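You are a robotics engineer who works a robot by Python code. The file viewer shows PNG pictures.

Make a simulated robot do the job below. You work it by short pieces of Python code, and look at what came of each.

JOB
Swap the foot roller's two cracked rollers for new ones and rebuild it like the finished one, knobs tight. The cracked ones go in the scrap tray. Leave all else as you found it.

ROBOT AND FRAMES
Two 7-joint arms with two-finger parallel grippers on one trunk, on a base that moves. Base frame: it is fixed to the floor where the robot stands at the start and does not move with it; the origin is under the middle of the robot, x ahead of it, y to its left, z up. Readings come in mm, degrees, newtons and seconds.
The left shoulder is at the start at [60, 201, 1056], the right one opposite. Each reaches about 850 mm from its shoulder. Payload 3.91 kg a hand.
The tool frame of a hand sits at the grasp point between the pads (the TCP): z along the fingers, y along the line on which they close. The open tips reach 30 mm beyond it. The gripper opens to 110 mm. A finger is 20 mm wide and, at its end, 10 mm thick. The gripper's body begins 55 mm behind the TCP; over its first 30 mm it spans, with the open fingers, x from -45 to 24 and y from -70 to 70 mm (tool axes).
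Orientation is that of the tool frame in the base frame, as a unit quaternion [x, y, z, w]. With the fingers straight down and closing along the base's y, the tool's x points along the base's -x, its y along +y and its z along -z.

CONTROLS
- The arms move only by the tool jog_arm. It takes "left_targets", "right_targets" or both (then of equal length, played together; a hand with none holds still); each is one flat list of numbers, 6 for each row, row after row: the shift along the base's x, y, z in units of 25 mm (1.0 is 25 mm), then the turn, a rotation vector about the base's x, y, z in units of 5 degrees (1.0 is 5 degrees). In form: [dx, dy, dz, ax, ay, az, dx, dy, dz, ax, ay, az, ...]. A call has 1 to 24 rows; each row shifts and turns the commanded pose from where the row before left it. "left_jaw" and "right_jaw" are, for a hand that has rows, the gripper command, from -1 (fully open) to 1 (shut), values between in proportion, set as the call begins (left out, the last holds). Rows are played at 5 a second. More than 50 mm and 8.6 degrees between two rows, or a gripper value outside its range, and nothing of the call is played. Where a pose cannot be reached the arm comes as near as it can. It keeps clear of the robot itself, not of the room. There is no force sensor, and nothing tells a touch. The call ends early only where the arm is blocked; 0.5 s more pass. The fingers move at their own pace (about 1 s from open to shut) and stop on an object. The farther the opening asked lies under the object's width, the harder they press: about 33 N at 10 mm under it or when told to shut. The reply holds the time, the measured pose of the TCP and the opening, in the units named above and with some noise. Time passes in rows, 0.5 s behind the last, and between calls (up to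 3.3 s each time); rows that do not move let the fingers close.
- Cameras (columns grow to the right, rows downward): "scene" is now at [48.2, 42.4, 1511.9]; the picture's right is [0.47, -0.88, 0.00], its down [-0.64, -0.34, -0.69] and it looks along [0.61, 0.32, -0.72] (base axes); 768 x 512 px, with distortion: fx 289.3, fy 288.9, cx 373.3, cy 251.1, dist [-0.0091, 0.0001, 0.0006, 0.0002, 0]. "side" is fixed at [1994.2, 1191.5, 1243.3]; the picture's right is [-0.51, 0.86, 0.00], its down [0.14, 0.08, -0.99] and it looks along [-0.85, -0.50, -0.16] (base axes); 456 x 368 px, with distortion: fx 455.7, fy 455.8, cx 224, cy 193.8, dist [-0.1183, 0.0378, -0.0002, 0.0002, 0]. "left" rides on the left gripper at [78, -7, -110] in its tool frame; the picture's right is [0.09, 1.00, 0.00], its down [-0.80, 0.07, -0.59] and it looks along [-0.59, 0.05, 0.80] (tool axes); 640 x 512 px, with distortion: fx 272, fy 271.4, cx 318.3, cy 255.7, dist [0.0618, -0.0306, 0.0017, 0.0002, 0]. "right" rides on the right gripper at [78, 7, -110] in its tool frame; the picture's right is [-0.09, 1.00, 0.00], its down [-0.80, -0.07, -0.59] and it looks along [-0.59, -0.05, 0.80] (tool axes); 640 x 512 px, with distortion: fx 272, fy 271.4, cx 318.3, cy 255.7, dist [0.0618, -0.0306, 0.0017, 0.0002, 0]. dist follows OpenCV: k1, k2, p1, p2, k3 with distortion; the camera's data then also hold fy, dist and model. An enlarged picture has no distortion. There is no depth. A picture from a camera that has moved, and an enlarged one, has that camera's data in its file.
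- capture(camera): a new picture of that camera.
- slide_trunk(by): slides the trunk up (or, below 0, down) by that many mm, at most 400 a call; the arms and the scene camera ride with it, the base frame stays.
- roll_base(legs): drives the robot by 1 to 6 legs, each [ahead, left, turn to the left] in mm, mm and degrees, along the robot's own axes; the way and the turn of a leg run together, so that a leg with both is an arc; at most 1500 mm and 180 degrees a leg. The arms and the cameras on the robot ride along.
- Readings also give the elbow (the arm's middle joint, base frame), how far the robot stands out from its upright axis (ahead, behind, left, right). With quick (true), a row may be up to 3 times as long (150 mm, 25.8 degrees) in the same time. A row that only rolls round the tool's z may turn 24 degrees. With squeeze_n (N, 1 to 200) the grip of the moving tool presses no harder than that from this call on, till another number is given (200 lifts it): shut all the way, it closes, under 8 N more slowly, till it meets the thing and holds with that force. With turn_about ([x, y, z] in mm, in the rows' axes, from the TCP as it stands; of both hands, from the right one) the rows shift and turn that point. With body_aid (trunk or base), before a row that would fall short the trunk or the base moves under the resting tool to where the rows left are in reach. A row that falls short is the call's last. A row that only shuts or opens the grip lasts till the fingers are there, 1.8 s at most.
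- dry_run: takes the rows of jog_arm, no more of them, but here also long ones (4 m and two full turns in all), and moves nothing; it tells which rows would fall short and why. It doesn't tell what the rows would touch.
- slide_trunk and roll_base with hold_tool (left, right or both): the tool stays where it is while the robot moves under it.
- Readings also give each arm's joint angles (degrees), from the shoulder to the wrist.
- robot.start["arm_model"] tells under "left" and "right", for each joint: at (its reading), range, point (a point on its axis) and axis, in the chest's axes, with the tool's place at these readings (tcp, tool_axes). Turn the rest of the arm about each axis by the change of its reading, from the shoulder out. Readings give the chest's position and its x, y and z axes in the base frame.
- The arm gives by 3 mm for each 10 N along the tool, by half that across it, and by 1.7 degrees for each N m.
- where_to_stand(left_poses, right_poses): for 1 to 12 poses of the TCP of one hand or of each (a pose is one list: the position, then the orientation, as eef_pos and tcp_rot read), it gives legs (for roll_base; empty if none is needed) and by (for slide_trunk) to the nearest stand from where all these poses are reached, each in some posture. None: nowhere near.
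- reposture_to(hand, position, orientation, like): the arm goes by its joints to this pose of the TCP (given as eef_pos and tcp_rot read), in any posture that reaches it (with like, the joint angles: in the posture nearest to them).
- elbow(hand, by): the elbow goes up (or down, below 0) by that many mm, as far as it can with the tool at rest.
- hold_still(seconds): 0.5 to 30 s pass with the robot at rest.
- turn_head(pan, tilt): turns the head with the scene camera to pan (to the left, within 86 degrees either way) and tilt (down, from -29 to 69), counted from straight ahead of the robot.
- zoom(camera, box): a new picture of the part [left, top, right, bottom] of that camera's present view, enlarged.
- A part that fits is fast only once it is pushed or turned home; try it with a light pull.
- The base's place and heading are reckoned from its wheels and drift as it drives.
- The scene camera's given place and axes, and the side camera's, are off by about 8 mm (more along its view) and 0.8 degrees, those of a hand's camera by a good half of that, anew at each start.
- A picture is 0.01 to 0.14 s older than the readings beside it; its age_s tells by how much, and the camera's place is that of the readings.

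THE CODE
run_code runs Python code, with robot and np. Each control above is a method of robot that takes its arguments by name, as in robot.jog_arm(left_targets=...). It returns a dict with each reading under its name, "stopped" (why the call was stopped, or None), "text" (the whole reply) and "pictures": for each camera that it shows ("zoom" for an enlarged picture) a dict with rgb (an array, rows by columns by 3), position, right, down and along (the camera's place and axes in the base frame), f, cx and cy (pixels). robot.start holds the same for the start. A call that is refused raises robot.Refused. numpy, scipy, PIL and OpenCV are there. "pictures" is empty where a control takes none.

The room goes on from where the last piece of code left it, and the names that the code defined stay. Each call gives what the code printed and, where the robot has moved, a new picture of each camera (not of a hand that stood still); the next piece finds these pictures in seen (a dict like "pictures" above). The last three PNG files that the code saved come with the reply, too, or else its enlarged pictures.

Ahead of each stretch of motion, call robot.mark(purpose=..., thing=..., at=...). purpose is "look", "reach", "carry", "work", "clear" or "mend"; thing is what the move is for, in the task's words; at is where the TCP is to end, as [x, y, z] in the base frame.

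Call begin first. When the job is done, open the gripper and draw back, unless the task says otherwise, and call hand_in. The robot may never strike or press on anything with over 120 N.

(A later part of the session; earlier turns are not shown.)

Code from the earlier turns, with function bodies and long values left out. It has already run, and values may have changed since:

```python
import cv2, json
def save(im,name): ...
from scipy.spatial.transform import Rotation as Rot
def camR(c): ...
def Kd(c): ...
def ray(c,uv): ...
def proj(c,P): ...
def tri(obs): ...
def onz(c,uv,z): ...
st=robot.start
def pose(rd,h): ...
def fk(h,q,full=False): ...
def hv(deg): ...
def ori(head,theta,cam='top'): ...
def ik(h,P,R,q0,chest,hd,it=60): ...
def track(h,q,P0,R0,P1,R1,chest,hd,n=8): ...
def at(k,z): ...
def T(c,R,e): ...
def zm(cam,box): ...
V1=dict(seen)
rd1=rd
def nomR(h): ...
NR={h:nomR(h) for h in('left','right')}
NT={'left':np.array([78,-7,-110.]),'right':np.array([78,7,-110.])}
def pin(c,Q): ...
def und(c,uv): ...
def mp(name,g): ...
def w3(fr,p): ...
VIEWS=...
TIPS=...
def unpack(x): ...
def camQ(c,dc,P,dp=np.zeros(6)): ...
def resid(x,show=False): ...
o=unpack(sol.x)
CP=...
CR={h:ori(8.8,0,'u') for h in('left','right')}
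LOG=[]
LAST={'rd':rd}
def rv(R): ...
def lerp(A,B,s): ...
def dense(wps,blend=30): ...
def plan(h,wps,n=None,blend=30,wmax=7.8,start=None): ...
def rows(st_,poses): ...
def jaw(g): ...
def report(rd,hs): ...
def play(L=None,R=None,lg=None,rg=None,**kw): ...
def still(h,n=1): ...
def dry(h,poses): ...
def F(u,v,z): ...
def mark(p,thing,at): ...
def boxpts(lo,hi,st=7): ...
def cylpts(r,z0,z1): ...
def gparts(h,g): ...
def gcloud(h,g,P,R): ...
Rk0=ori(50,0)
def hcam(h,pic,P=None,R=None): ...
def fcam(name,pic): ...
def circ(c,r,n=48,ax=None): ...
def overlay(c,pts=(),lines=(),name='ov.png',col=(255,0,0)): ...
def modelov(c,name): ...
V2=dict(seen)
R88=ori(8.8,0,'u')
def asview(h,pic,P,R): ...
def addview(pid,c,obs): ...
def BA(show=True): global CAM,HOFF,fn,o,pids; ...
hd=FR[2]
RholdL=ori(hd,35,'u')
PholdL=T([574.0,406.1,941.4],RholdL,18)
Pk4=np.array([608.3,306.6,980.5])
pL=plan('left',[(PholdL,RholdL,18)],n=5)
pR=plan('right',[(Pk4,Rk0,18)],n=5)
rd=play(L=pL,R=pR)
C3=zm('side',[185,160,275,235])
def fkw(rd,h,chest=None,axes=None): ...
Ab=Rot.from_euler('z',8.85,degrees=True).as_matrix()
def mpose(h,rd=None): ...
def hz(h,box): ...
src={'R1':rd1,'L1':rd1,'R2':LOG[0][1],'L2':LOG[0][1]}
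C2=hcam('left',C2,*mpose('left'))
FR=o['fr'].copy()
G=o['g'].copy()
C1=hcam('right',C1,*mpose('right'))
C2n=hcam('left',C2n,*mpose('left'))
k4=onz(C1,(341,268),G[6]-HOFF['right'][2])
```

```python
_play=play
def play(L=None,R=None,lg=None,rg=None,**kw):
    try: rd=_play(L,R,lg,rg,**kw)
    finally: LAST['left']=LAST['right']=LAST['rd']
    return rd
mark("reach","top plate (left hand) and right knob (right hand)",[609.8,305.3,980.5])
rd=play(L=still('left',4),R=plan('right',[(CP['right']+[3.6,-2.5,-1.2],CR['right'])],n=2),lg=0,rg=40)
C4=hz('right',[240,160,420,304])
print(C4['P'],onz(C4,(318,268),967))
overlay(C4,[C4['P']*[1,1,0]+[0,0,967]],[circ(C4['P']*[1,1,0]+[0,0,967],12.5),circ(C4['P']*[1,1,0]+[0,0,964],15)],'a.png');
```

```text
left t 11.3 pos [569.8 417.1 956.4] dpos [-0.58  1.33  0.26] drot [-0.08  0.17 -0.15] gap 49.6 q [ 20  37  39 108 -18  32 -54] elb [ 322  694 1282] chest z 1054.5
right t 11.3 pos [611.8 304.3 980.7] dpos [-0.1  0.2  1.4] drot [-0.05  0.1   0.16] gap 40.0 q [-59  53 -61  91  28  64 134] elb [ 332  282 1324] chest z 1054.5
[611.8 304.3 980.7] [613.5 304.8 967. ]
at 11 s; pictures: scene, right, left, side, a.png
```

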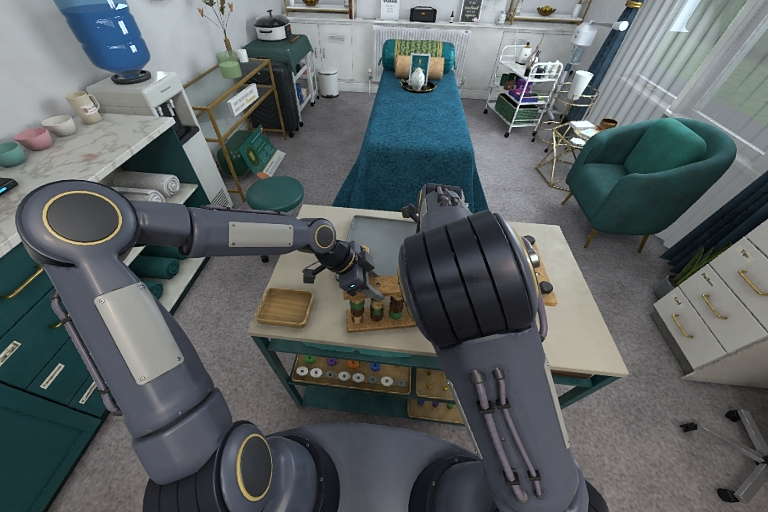

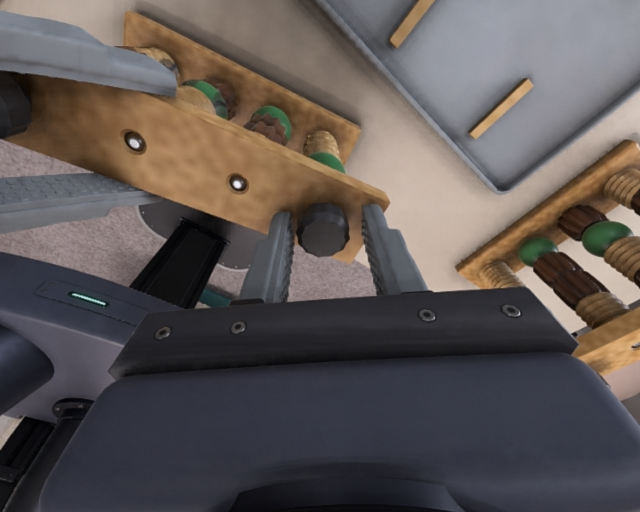

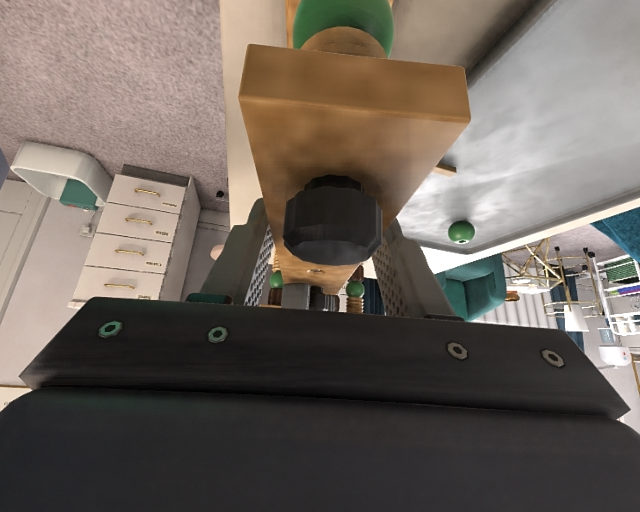

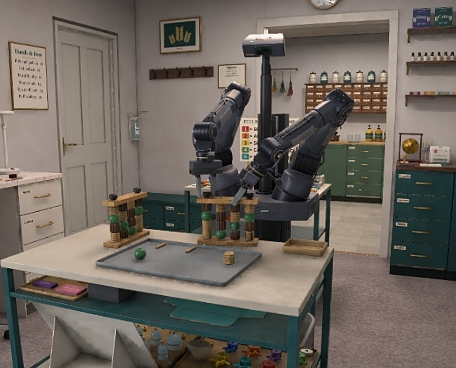

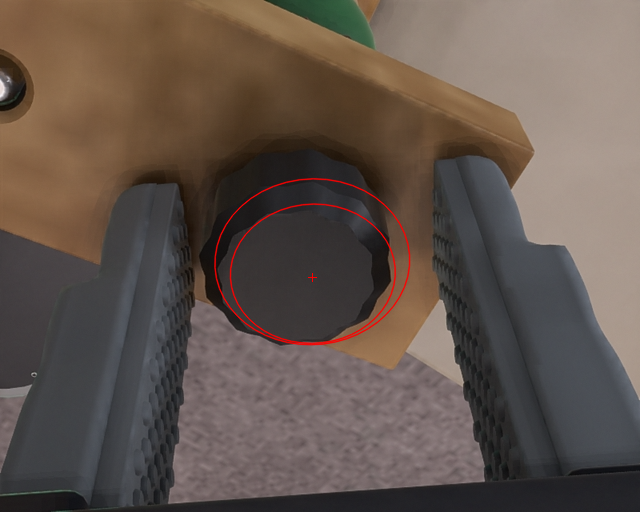

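```python
def spin(h,deg,step=18,dz=0):
    n=int(np.ceil(abs(deg)/step))+1;w=np.ones(n);w[0]=w[-1]=.5;s=np.cumsum(w)/w.sum()
    return [(CP[h]+[0,0,dz*x],Rot.from_euler('z',deg*x,degrees=True).as_matrix()@CR[h]) for x in s]
SB=[185,160,275,235]
def sidez(box=[195,178,265,235]): return zm('side',box)['rgb']
mark("work","right knob: unscrew",[610,305.8,979.3])
p=plan('right',[(np.array([610.0,305.7,979.3]),CR['right'])],n=1)
rd=play(R=p+p*2,rg=0)
K=[hz('right',[240,160,420,304])];SZ=[sidez()]
rd=play(R=spin('right',150,16))
K.append(hz('right',[240,160,420,304]));SZ.append(sidez())
save(np.hstack([k['rgb'] for k in K]),'a.png');save(np.hstack(SZ),'b.png')
```

```text
right t 12.0 pos [609.7 307.5 980.5] dpos [-0.3  1.8  1.2] drot [-0.2   0.16  0.16] gap 28.6 q [-59  53 -61  91  28  64 135] elb [ 330  280 1324] chest z 1054.5
right t 14.6 pos [611.2 306.9 981.2] dpos [1.2 1.2 1.9] drot [ 0.13 -0.09  0.15] gap 28.7 q [-38  39 -24  91  -5  59  10] elb [ 377  173 1348] chest z 1054.9
at 15 s; pictures: scene, right, side, a.png, b.png
```

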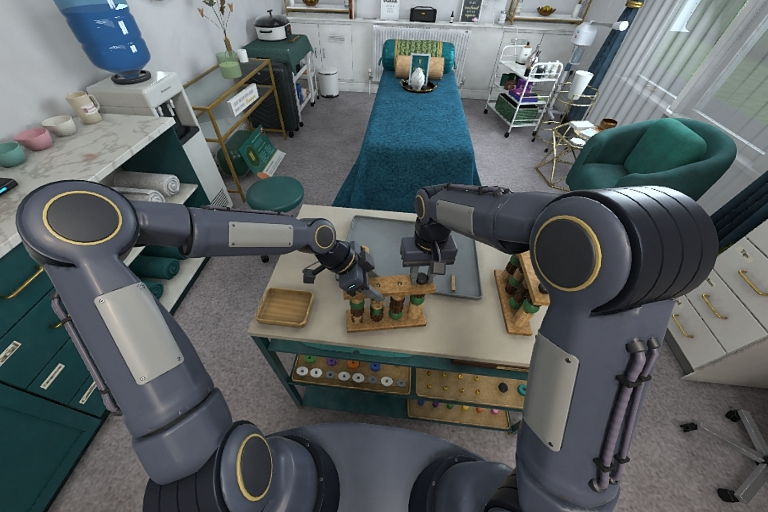

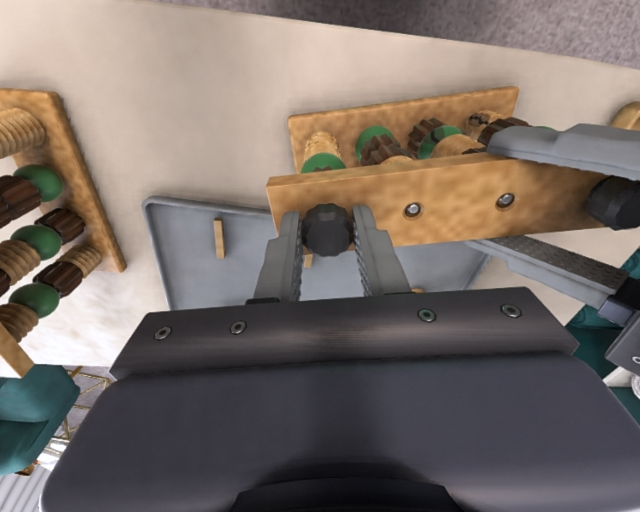

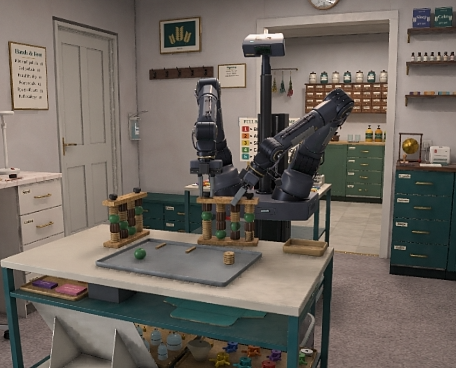

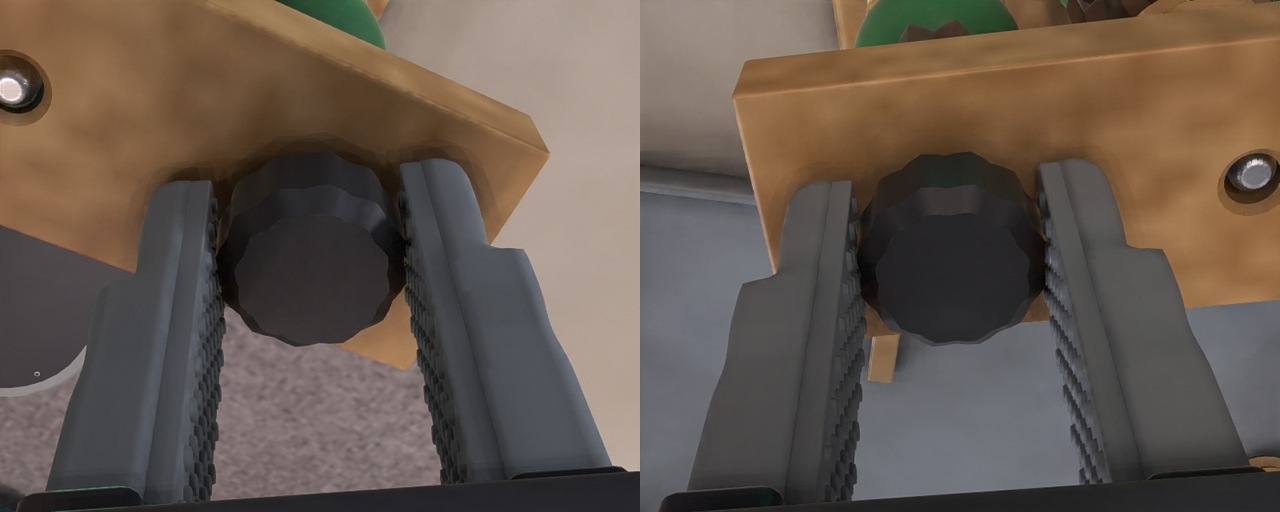

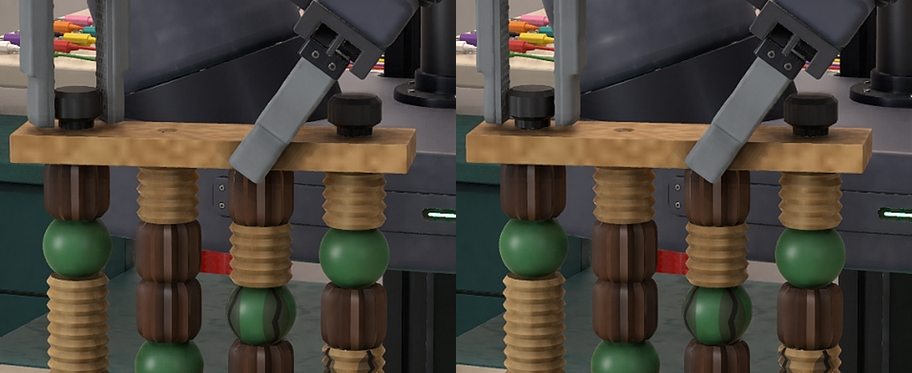

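```python
KB4=[196,182,224,205]
def edge_profile(im,x0,x1):
    return im[:,x0:x1].astype(float).mean((1,2))
rd=play(R=spin('right',175,18))
K.append(hz('right',[240,160,420,304]));SZ.append(sidez())
print([l for l in rd['text'].split('\n') if 'allow' in l])
save(np.hstack([k['rgb'] for k in K[1:]]),'a.png')
save(np.hstack([cv2.resize(s[60:180,10:150],None,fx=3,fy=3,interpolation=cv2.INTER_CUBIC) for s in SZ]),'b.png')
for s in SZ: print(edge_profile(s,70,84)[80:140].round(0).astype(int).tolist())
```

```text
right t 17.1 pos [609.7 305.9 983.7] dpos [-0.3  0.2  4.4] drot [-0.27  0.31  0.51] gap 28.7 q [ -11   38   16   91  -31   65 -146] elb [ 424   92 1321] chest z 1057.5
["right joints allow a turn about the tool's z of: [360.0, -30.0]"]
[128, 128, 128, 126, 135, 126, 69, 75, 74, 74, 75, 76, 58, 40, 44, 43, 42, 42, 42, 44, 44, 44, 44, 45, 44, 44, 45, 45, 44, 44, 44, 44, 44, 43, 42, 41, 41, 42, 24, 10, 10, 11, 19, 19, 19, 19, 19, 20, 19, 25, 36, 43, 49, 52, 57, 42, 92, 127, 105, 109]
[127, 127, 126, 131, 118, 82, 79, 81, 78, 75, 79, 58, 35, 44, 43, 42, 42, 42, 43, 43, 43, 43, 43, 43, 43, 43, 43, 43, 43, 42, 42, 43, 43, 43, 41, 41, 45, 21, 7, 10, 10, 23, 26, 24, 25, 25, 25, 25, 26, 32, 44, 48, 54, 60, 61, 57, 94, 119, 106, 108]
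[127, 126, 131, 113, 85, 85, 85, 84, 84, 84, 56, 37, 44, 43, 43, 44, 44, 43, 43, 44, 43, 43, 43, 43, 43, 43, 43, 43, 43, 43, 43, 43, 43, 42, 43, 44, 21, 8, 11, 13, 22, 25, 24, 24, 24, 26, 22, 19, 43, 43, 47, 50, 56, 60, 61, 45, 90, 123, 104, 107]
at 17 s; pictures: scene, right, side, a.png, b.png
```

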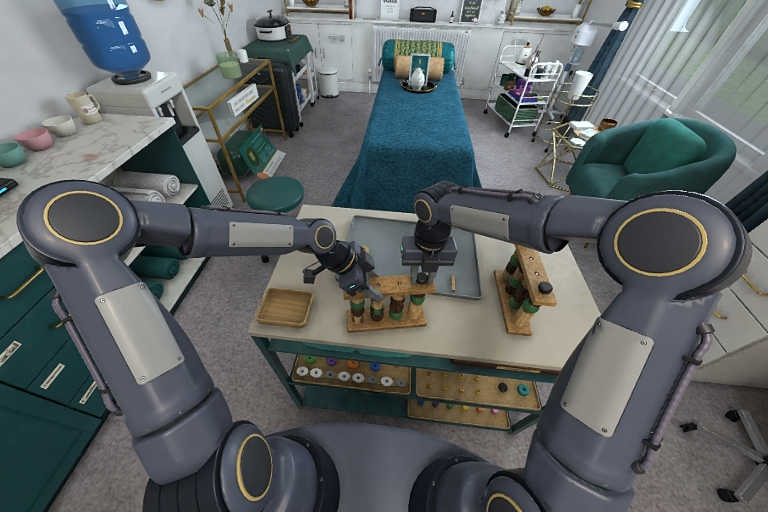

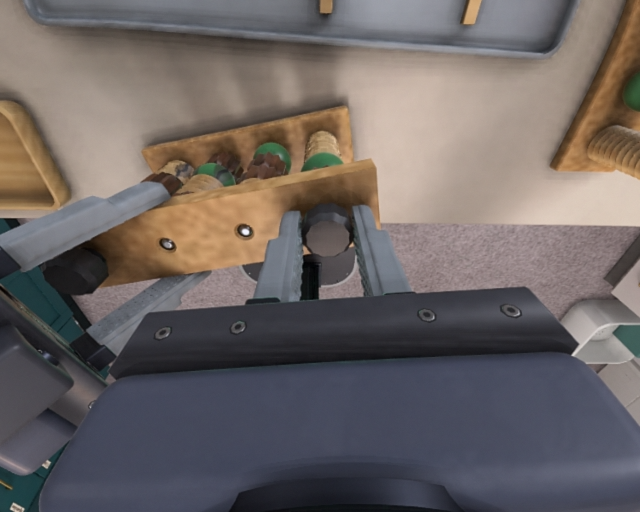

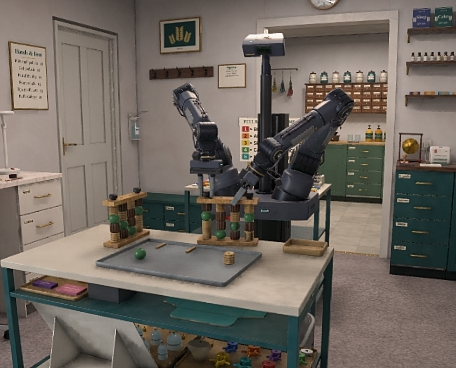

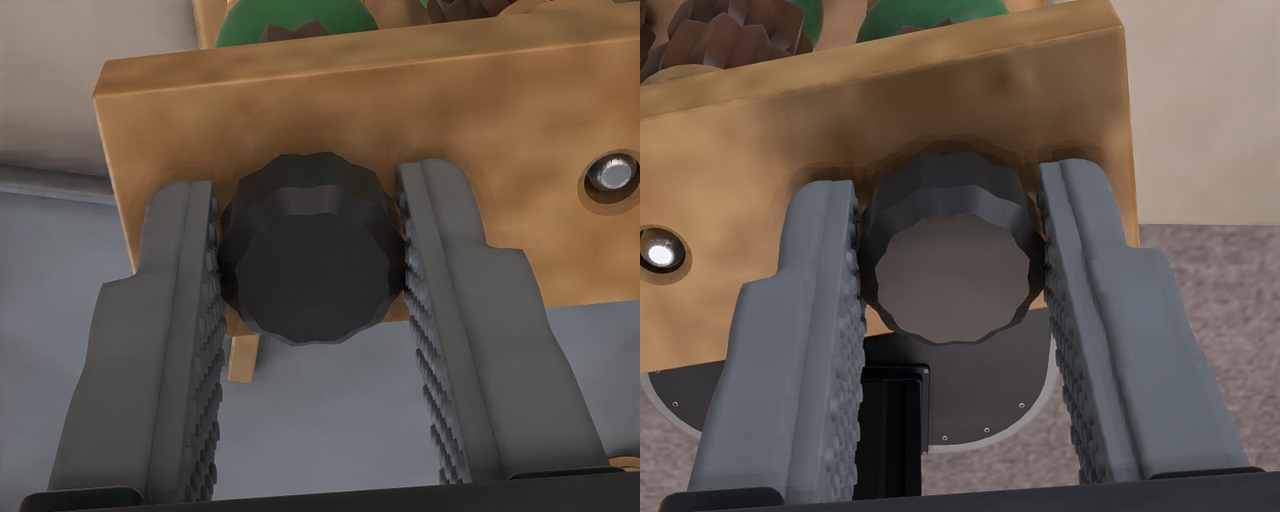

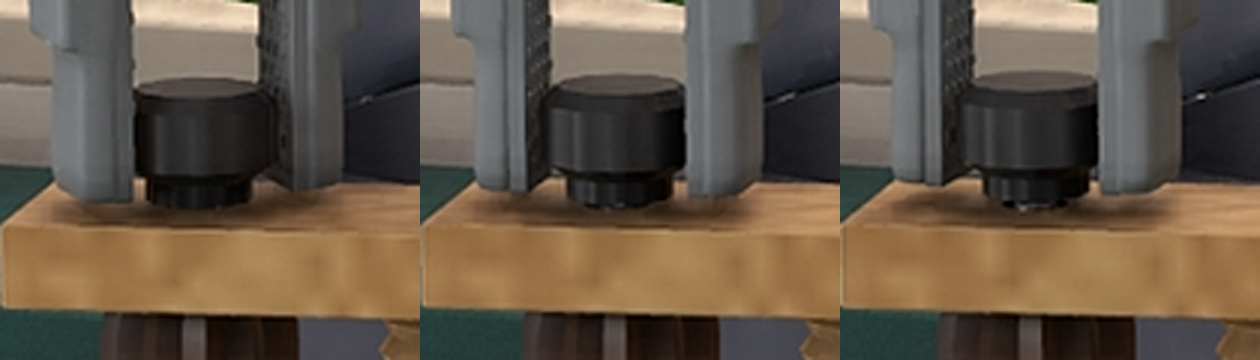

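```python
def knobrow(s,x0=70,x1=84):
    p=edge_profile(s,x0,x1)
    # lower edge of the knob head (grey to black) and top edge of the plate's face, in rows
    d=np.diff(p);i=95+np.argmin(d[95:125]);w=np.clip(-d[i-1:i+2],0,None);a=(w*np.arange(i-1,i+2)).sum()/w.sum()
    p2=edge_profile(s,100,135);d=np.diff(p2);i=155+np.argmin(d[155:175]);w=np.clip(-d[i-1:i+2],0,None);b=(w*np.arange(i-1,i+2)).sum()/w.sum()
    return round(a,2),round(b,2),round((b-a)*0.592,2)
rd=play(R=plan('right',[(CP['right']+[0,0,3.5],CR['right'])],n=2))
SZ.append(sidez());print([knobrow(s) for s in SZ])
save(np.hstack([cv2.resize(s[60:180,10:150],None,fx=3,fy=3,interpolation=cv2.INTER_CUBIC) for s in SZ[-2:]]),'b.png')
```

```text
right t 17.7 pos [609.5 305.8 983.7] dpos [-0.5  0.1  0.9] drot [-0.37  0.18  0.29] gap 28.7 q [ -11   38   16   91  -31   65 -146] elb [ 425   89 1319] chest z 1057.3
[(np.float64(117.44), np.float64(164.5), np.float64(27.86)), (np.float64(116.36), np.float64(164.41), np.float64(28.45)), (np.float64(115.35), np.float64(164.5), np.float64(29.1)), (np.float64(115.24), np.float64(164.45), np.float64(29.14))]
at 18 s; pictures: scene, side, b.png
```

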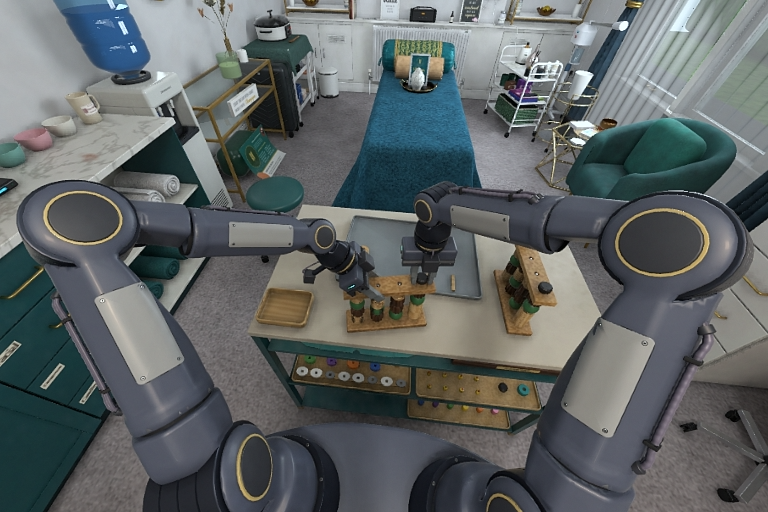

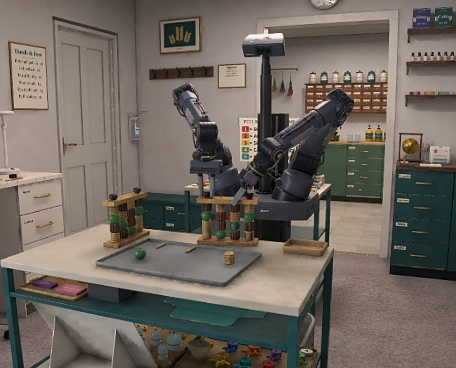

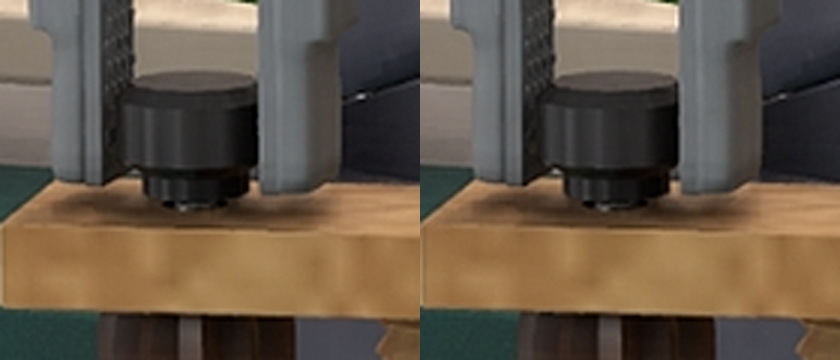

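```python
mark("work","right knob: unscrew",[610,305.7,983])
def up(h,dz,n=1): return plan(h,[(CP[h]+[0,0,dz],CR[h])],n=n)
def spin_from(P,R,deg,step=18):
    n=int(np.ceil(abs(deg)/step))+1;w=np.ones(n);w[0]=w[-1]=.5;s=np.cumsum(w)/w.sum()
    return [(np.array(P,float),Rot.from_euler('z',deg*x,degrees=True).as_matrix()@R) for x in s]
P=CP['right']-[0,0,1.8]
rd=play(R=still('right')+[(P,CR['right'])]+spin_from(P,CR['right'],-335,22),rg=44)
print([l for l in rd['text'].split('\n') if 'allow' in l])
K.append(hz('right',[240,160,420,304]));SZ.append(sidez());print(knobrow(SZ[-1]))
save(K[-1]['rgb'],'a.png')
```

```text
right t 22.4 pos [609.9 305.4 984.1] dpos [-0.1 -0.3  3.1] drot [-0.04  0.11 -0.27] gap 43.7 q [-60  54 -63  91  30  64 143] elb [ 328  288 1324] chest z 1057.1
["right joints allow a turn about the tool's z of: [50.0, -360.0]"]
(np.float64(115.36), np.float64(164.39), np.float64(29.03))
at 22 s; pictures: scene, right, side, a.png
```

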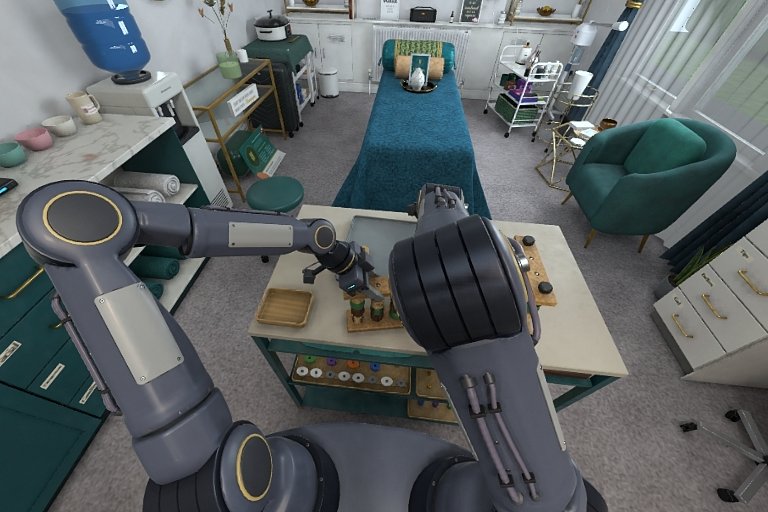

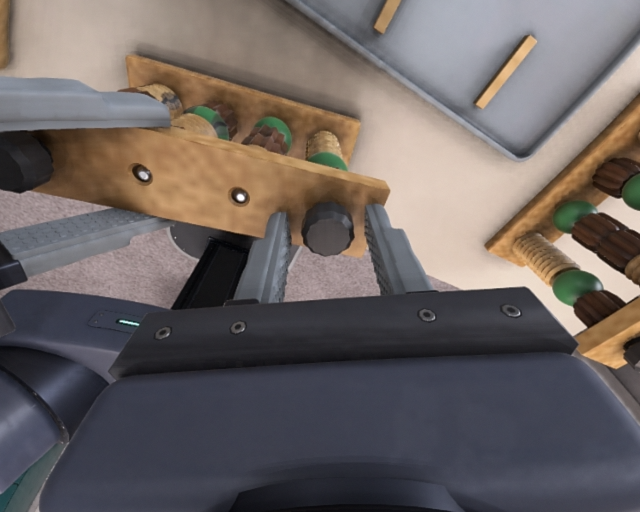

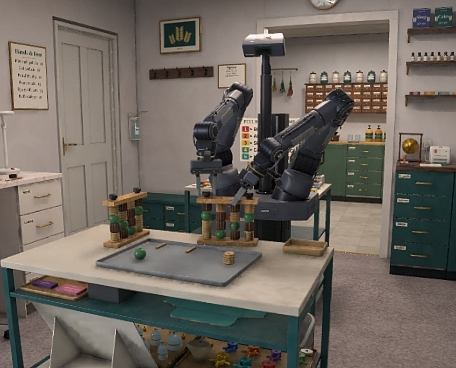

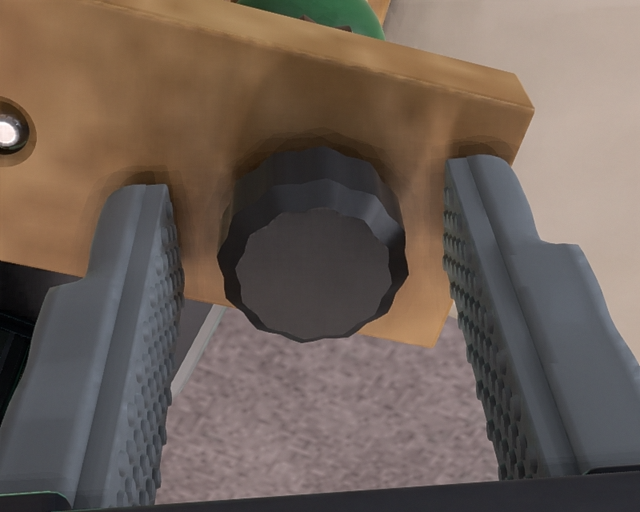

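```python
P=CP['right']+[0,0,2.5]
rd=play(R=still('right')+[(P,CR['right'])]+spin_from(P,CR['right'],165,20),rg=0)
SZ.append(sidez());h1=knobrow(SZ[-1]);print(h1)
if h1[2]<30.6:
    rd=play(R=spin('right',170,20));SZ.append(sidez());print(knobrow(SZ[-1]))
K.append(hz('right',[240,160,420,304]));save(K[-1]['rgb'],'a.png')
save(np.hstack([cv2.resize(s[60:180,10:150],None,fx=3,fy=3,interpolation=cv2.INTER_CUBIC) for s in SZ[-3:]]),'b.png')
```

```text
right t 25.7 pos [610.4 306.6 983.4] dpos [ 0.4  0.9 -0.1] drot [0.   0.   0.43] gap 28.4 q [-37  38 -22  91  -6  59   5] elb [ 378  166 1348] chest z 1054.8
(np.float64(113.73), np.float64(164.25), np.float64(29.91))
right t 28.0 pos [611.4 305.5 983.2] dpos [ 1.4 -0.2 -0.3] drot [0.1  0.13 0.06] gap 28.4 q [ -10   38   16   91  -31   65 -146] elb [ 426   88 1321] chest z 1055.8
(np.float64(113.21), np.float64(164.39), np.float64(30.3))
at 28 s; pictures: scene, right, side, a.png, b.png
```

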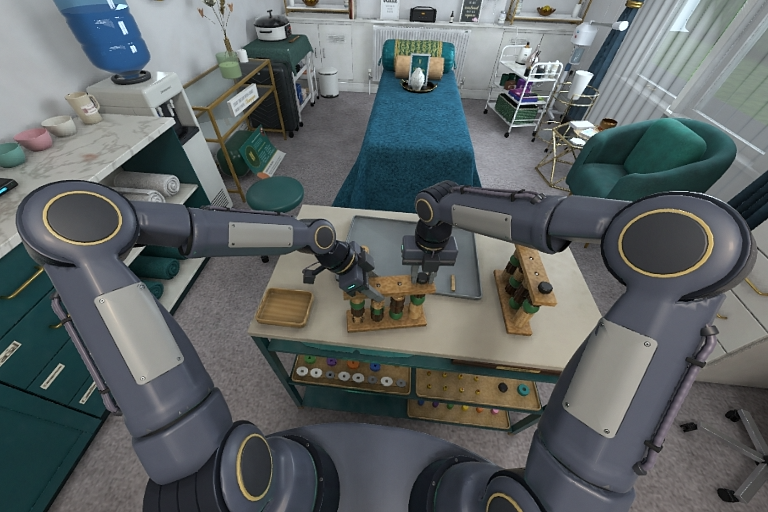

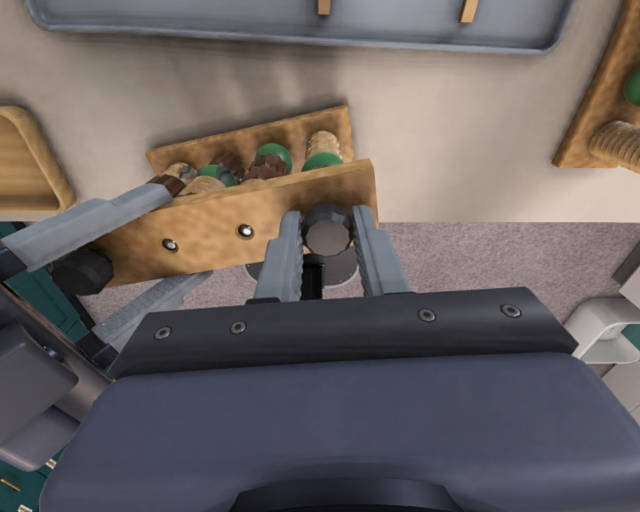

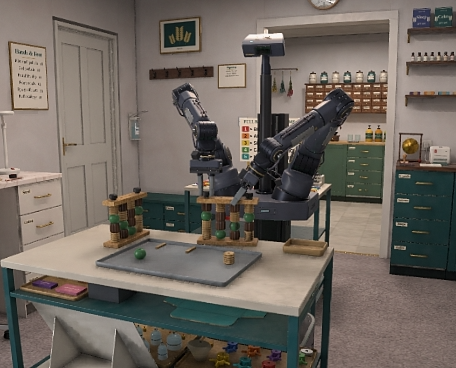

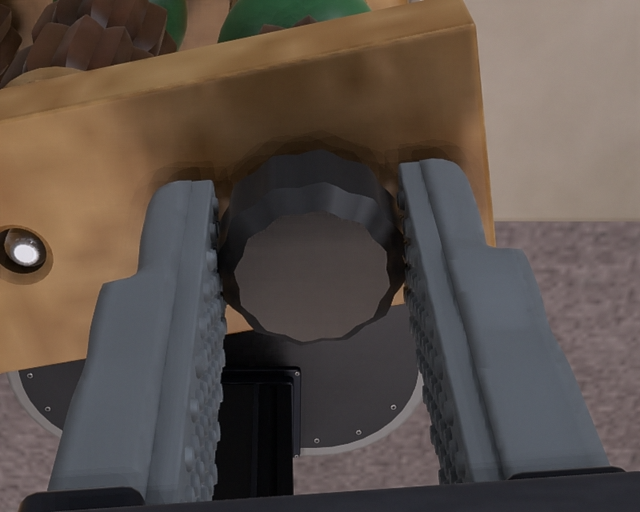

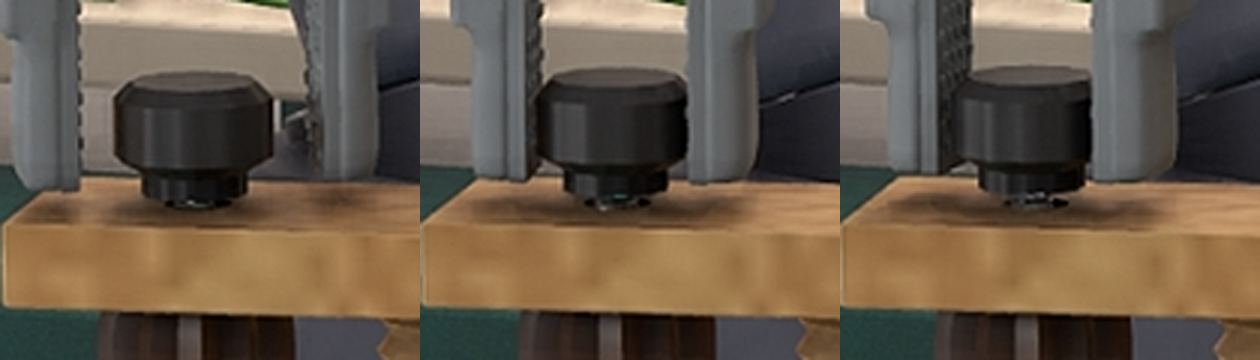

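```python
rd=play(R=up('right',4,2));SZ.append(sidez());print(knobrow(SZ[-1]))
save(np.hstack([cv2.resize(s[60:180,10:150],None,fx=3,fy=3,interpolation=cv2.INTER_CUBIC) for s in SZ[-2:]]),'b.png')
```

```text
right t 28.8 pos [609.4 306.4 985.1] dpos [-0.6  0.7 -2.4] drot [-0.36  0.07  0.06] gap 28.4 q [ -11   37   16   91  -31   65 -145] elb [ 424   90 1322] chest z 1055.6
(np.float64(123.0), np.float64(162.31), np.float64(23.27))
at 29 s; pictures: scene, side, b.png
```

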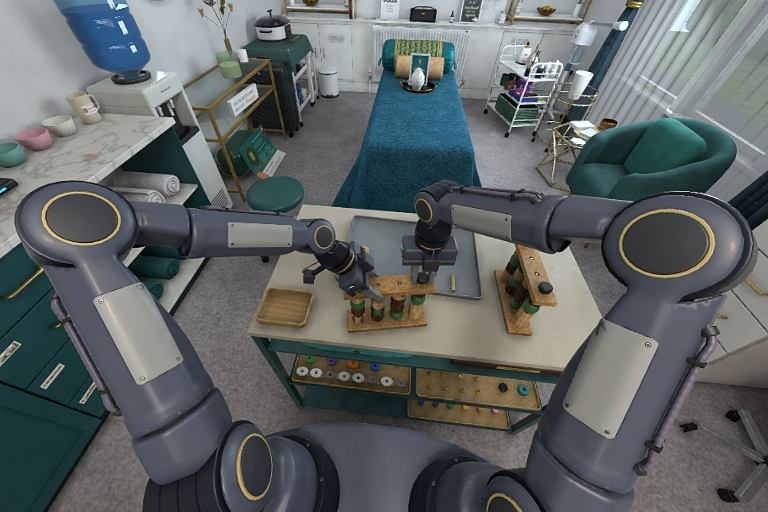

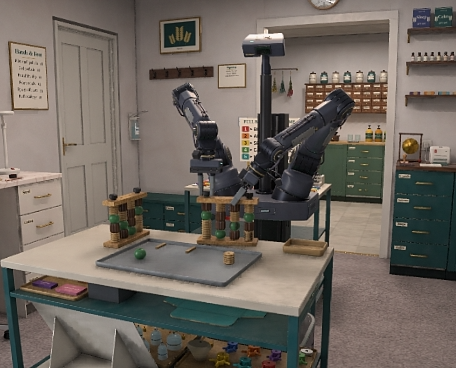

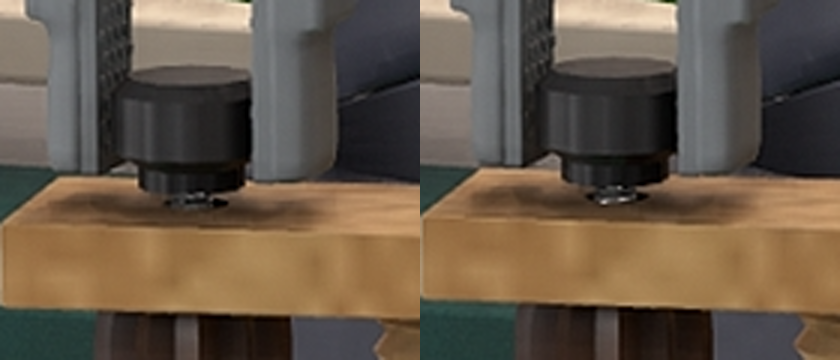

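```python
def knobrow(s,x0=68,x1=82):
    p=edge_profile(s,x0,x1);d=np.diff(p)
    c=[i for i in range(85,125) if p[i-3]<60 and p[i-3]>30 and p[i+2]<22 and d[i]<=d[i-1] and d[i]<=d[i+1]]
    i=c[0] if c else 95+np.argmin(d[95:125]);w=np.clip(-d[i-1:i+2],0,None);a=(w*np.arange(i-1,i+2)).sum()/w.sum()
    p2=edge_profile(s,100,135);d=np.diff(p2);i=155+np.argmin(d[155:175]);w=np.clip(-d[i-1:i+2],0,None);b=(w*np.arange(i-1,i+2)).sum()/w.sum()
    return float(round(a,2)),float(round(b,2)),float(round((b-a)*0.592,2))
print([knobrow(s) for s in SZ])
mark("work","right knob: unscrew",[610,305.7,985])
rd=play(R=up('right',-5,2));SZ.append(sidez());print(knobrow(SZ[-1]))
rd=play(R=still('right')+spin('right',-335,22),rg=44)
K.append(hz('right',[240,160,420,304]));SZ.append(sidez());print(knobrow(SZ[-1]))
save(K[-1]['rgb'],'a.png')
save(np.hstack([cv2.resize(s[60:180,10:150],None,fx=3,fy=3,interpolation=cv2.INTER_CUBIC) for s in SZ[-2:]]),'b.png')
```

```text
[(117.45, 164.5, 27.85), (116.36, 164.41, 28.45), (115.37, 164.5, 29.09), (115.32, 164.45, 29.09), (115.37, 164.39, 29.02), (113.73, 164.25, 29.91), (113.22, 164.39, 30.29), (110.6, 162.31, 30.62)]
right t 29.3 pos [610.9 304.7 983.2] dpos [ 0.9 -1.   0.7] drot [ 0.1   0.13 -0.18] gap 28.4 q [ -10   37   16   91  -31   65 -145] elb [ 424   88 1320] chest z 1055.9
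(112.9, 164.24, 30.4)
right t 33.8 pos [610.1 306.  985.4] dpos [0.1 0.3 2.9] drot [-0.25  0.03 -0.12] gap 43.8 q [-60  54 -63  91  30  65 144] elb [ 326  292 1323] chest z 1055.6
(113.15, 164.43, 30.35)
at 34 s; pictures: scene, right, side, a.png, b.png
```

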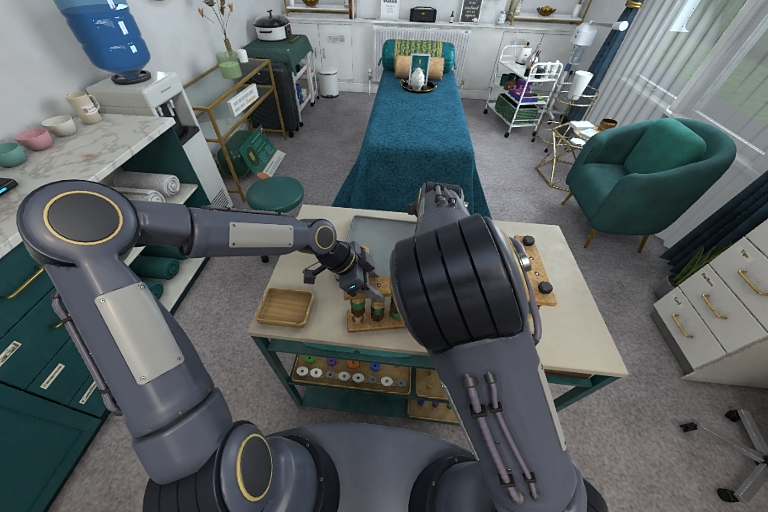

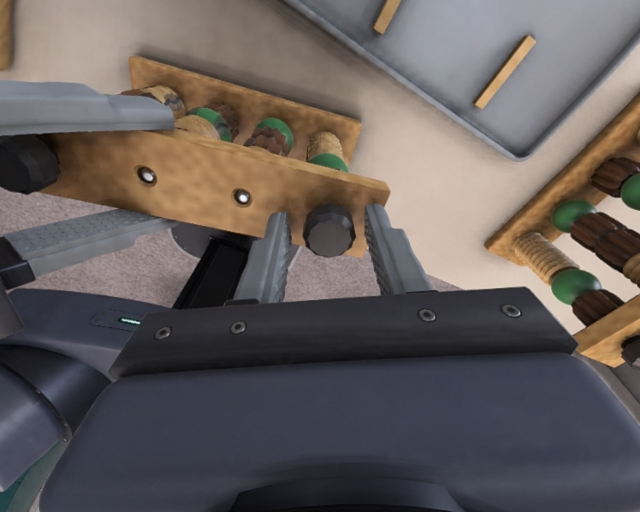

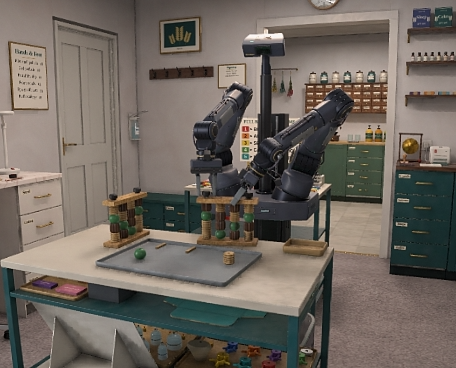

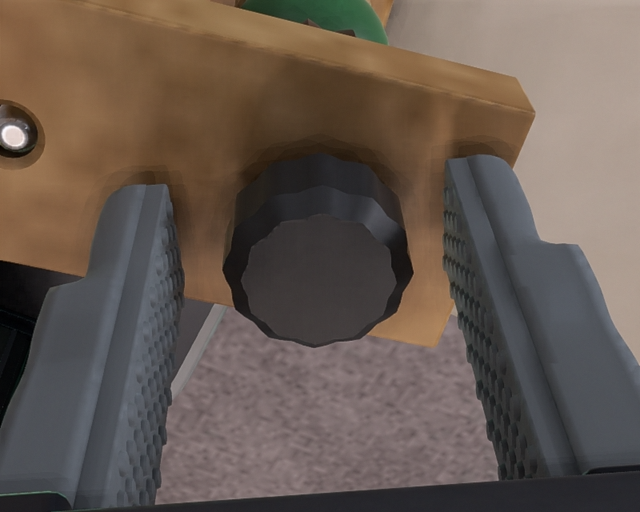

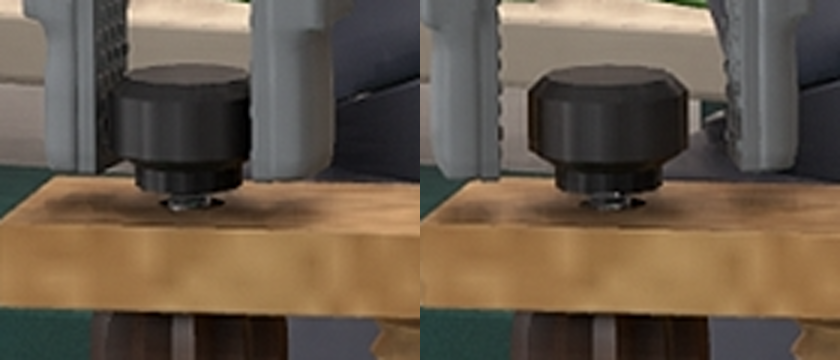

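```python
P0=CP['right']+[0.1,-0.7,0];P=P0+[0,0,3.0]
rd=play(R=[(P0,CR['right'])],rg=44) if False else None
rd=play(R=still('right')+[(P,CR['right'])]+spin_from(P,CR['right'],165,20),rg=0)
SZ.append(sidez());h1=knobrow(SZ[-1]);print(h1)
if h1[2]<32.0:
    rd=play(R=spin('right',170,20));SZ.append(sidez());print(knobrow(SZ[-1]))
K.append(hz('right',[240,160,420,304]));save(K[-1]['rgb'],'a.png')
save(np.hstack([cv2.resize(s[60:180,10:150],None,fx=3,fy=3,interpolation=cv2.INTER_CUBIC) for s in SZ[-3:]]),'b.png')
```

```text
right t 37.3 pos [609.6 306.1 984.7] dpos [-0.5  1.1 -0.8] drot [-0.2  -0.16  0.07] gap 28.6 q [-38  38 -23  91  -6  59   6] elb [ 375  167 1348] chest z 1055.7
(111.7, 164.36, 31.17)
right t 39.8 pos [610.8 305.2 985.2] dpos [ 0.7  0.2 -0.3] drot [ 0.24 -0.08  0.06] gap 28.6 q [ -10   37   16   91  -31   65 -146] elb [ 422   88 1322] chest z 1055.4
(110.99, 164.46, 31.66)
at 40 s; pictures: scene, right, side, a.png, b.png
```

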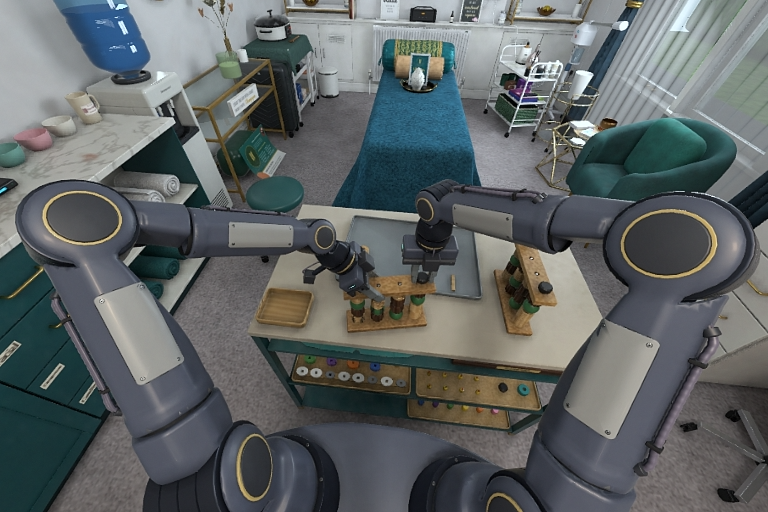

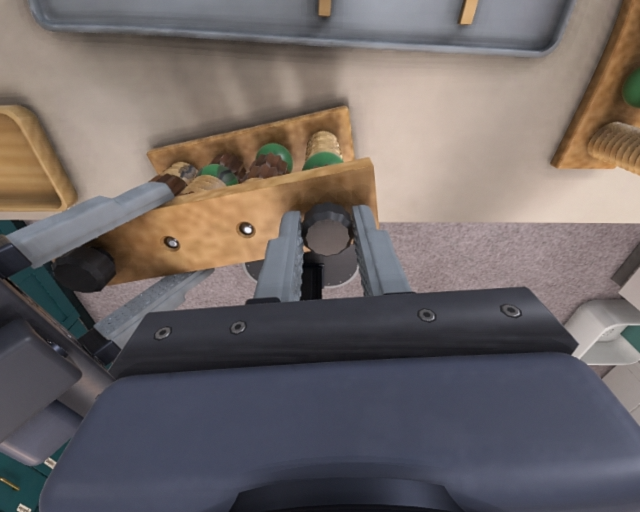

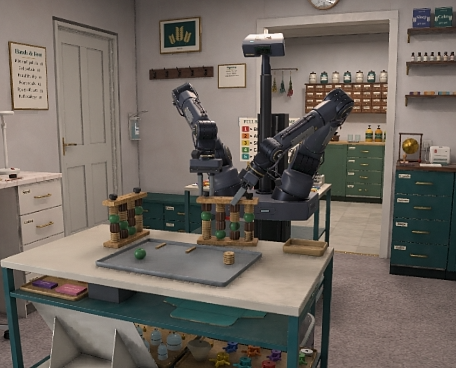

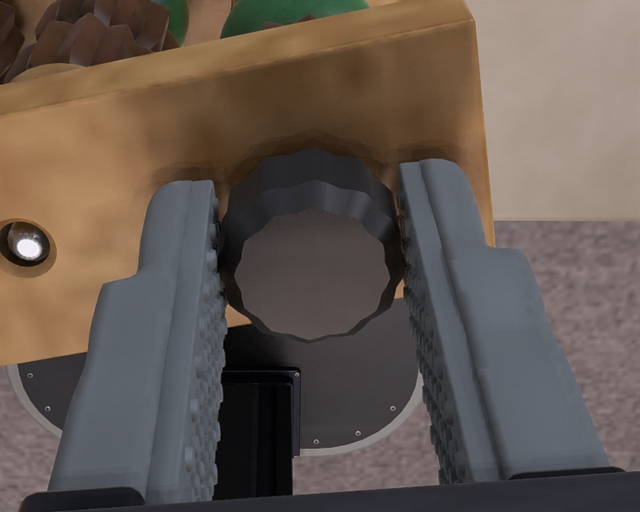

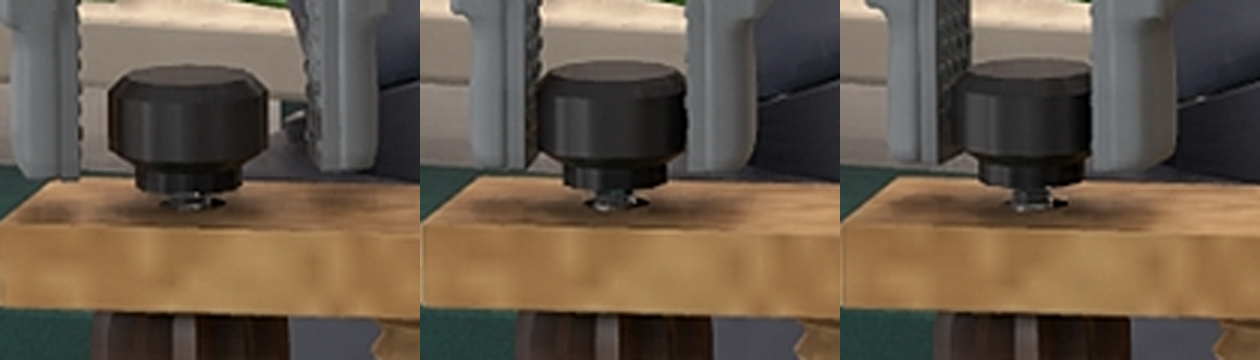

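```python
mark("work","right knob: unscrew",[610,305.2,987])
P=CP['right']-[0,0,1.7]
rd=play(R=[(P,CR['right'])]+[(P,CR['right'])]+spin_from(P,CR['right'],-335,22),rg=44)
SZ.append(sidez());print(knobrow(SZ[-1]));K.append(hz('right',[240,160,420,304]))
P=CP['right']+[0,0,3.2]
rd=play(R=still('right')+[(P,CR['right'])]+spin_from(P,CR['right'],165,20),rg=0)
SZ.append(sidez());h1=knobrow(SZ[-1]);print(h1)
if h1[2]<33.2:
    rd=play(R=spin('right',170,20));SZ.append(sidez());print(knobrow(SZ[-1]))
K.append(hz('right',[240,160,420,304]));save(np.hstack([k['rgb'] for k in K[-2:]]),'a.png')
save(np.hstack([cv2.resize(s[60:180,10:150],None,fx=3,fy=3,interpolation=cv2.INTER_CUBIC) for s in SZ[-3:]]),'b.png')
```

```text
right t 44.1 pos [609.9 304.9 984.8] dpos [-0.2 -0.1  1. ] drot [ 0.03  0.25 -0.01] gap 43.5 q [-60  54 -64  91  30  65 143] elb [ 326  292 1324] chest z 1055.6
(111.03, 164.46, 31.63)
right t 47.5 pos [609.2 305.3 985.6] dpos [-0.9  0.3 -1.4] drot [-0.09 -0.14  0.18] gap 28.7 q [-38  38 -23  91  -6  60   5] elb [ 376  171 1348] chest z 1055.4
(108.42, 163.1, 32.37)
right t 49.8 pos [609.6 305.2 985.5] dpos [-0.5  0.2 -1.5] drot [-0.01  0.11  0.17] gap 28.7 q [ -11   37   16   91  -31   66 -146] elb [ 423   89 1321] chest z 1055.5
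(108.52, 164.31, 33.03)
at 50 s; pictures: scene, side, a.png, b.png
```

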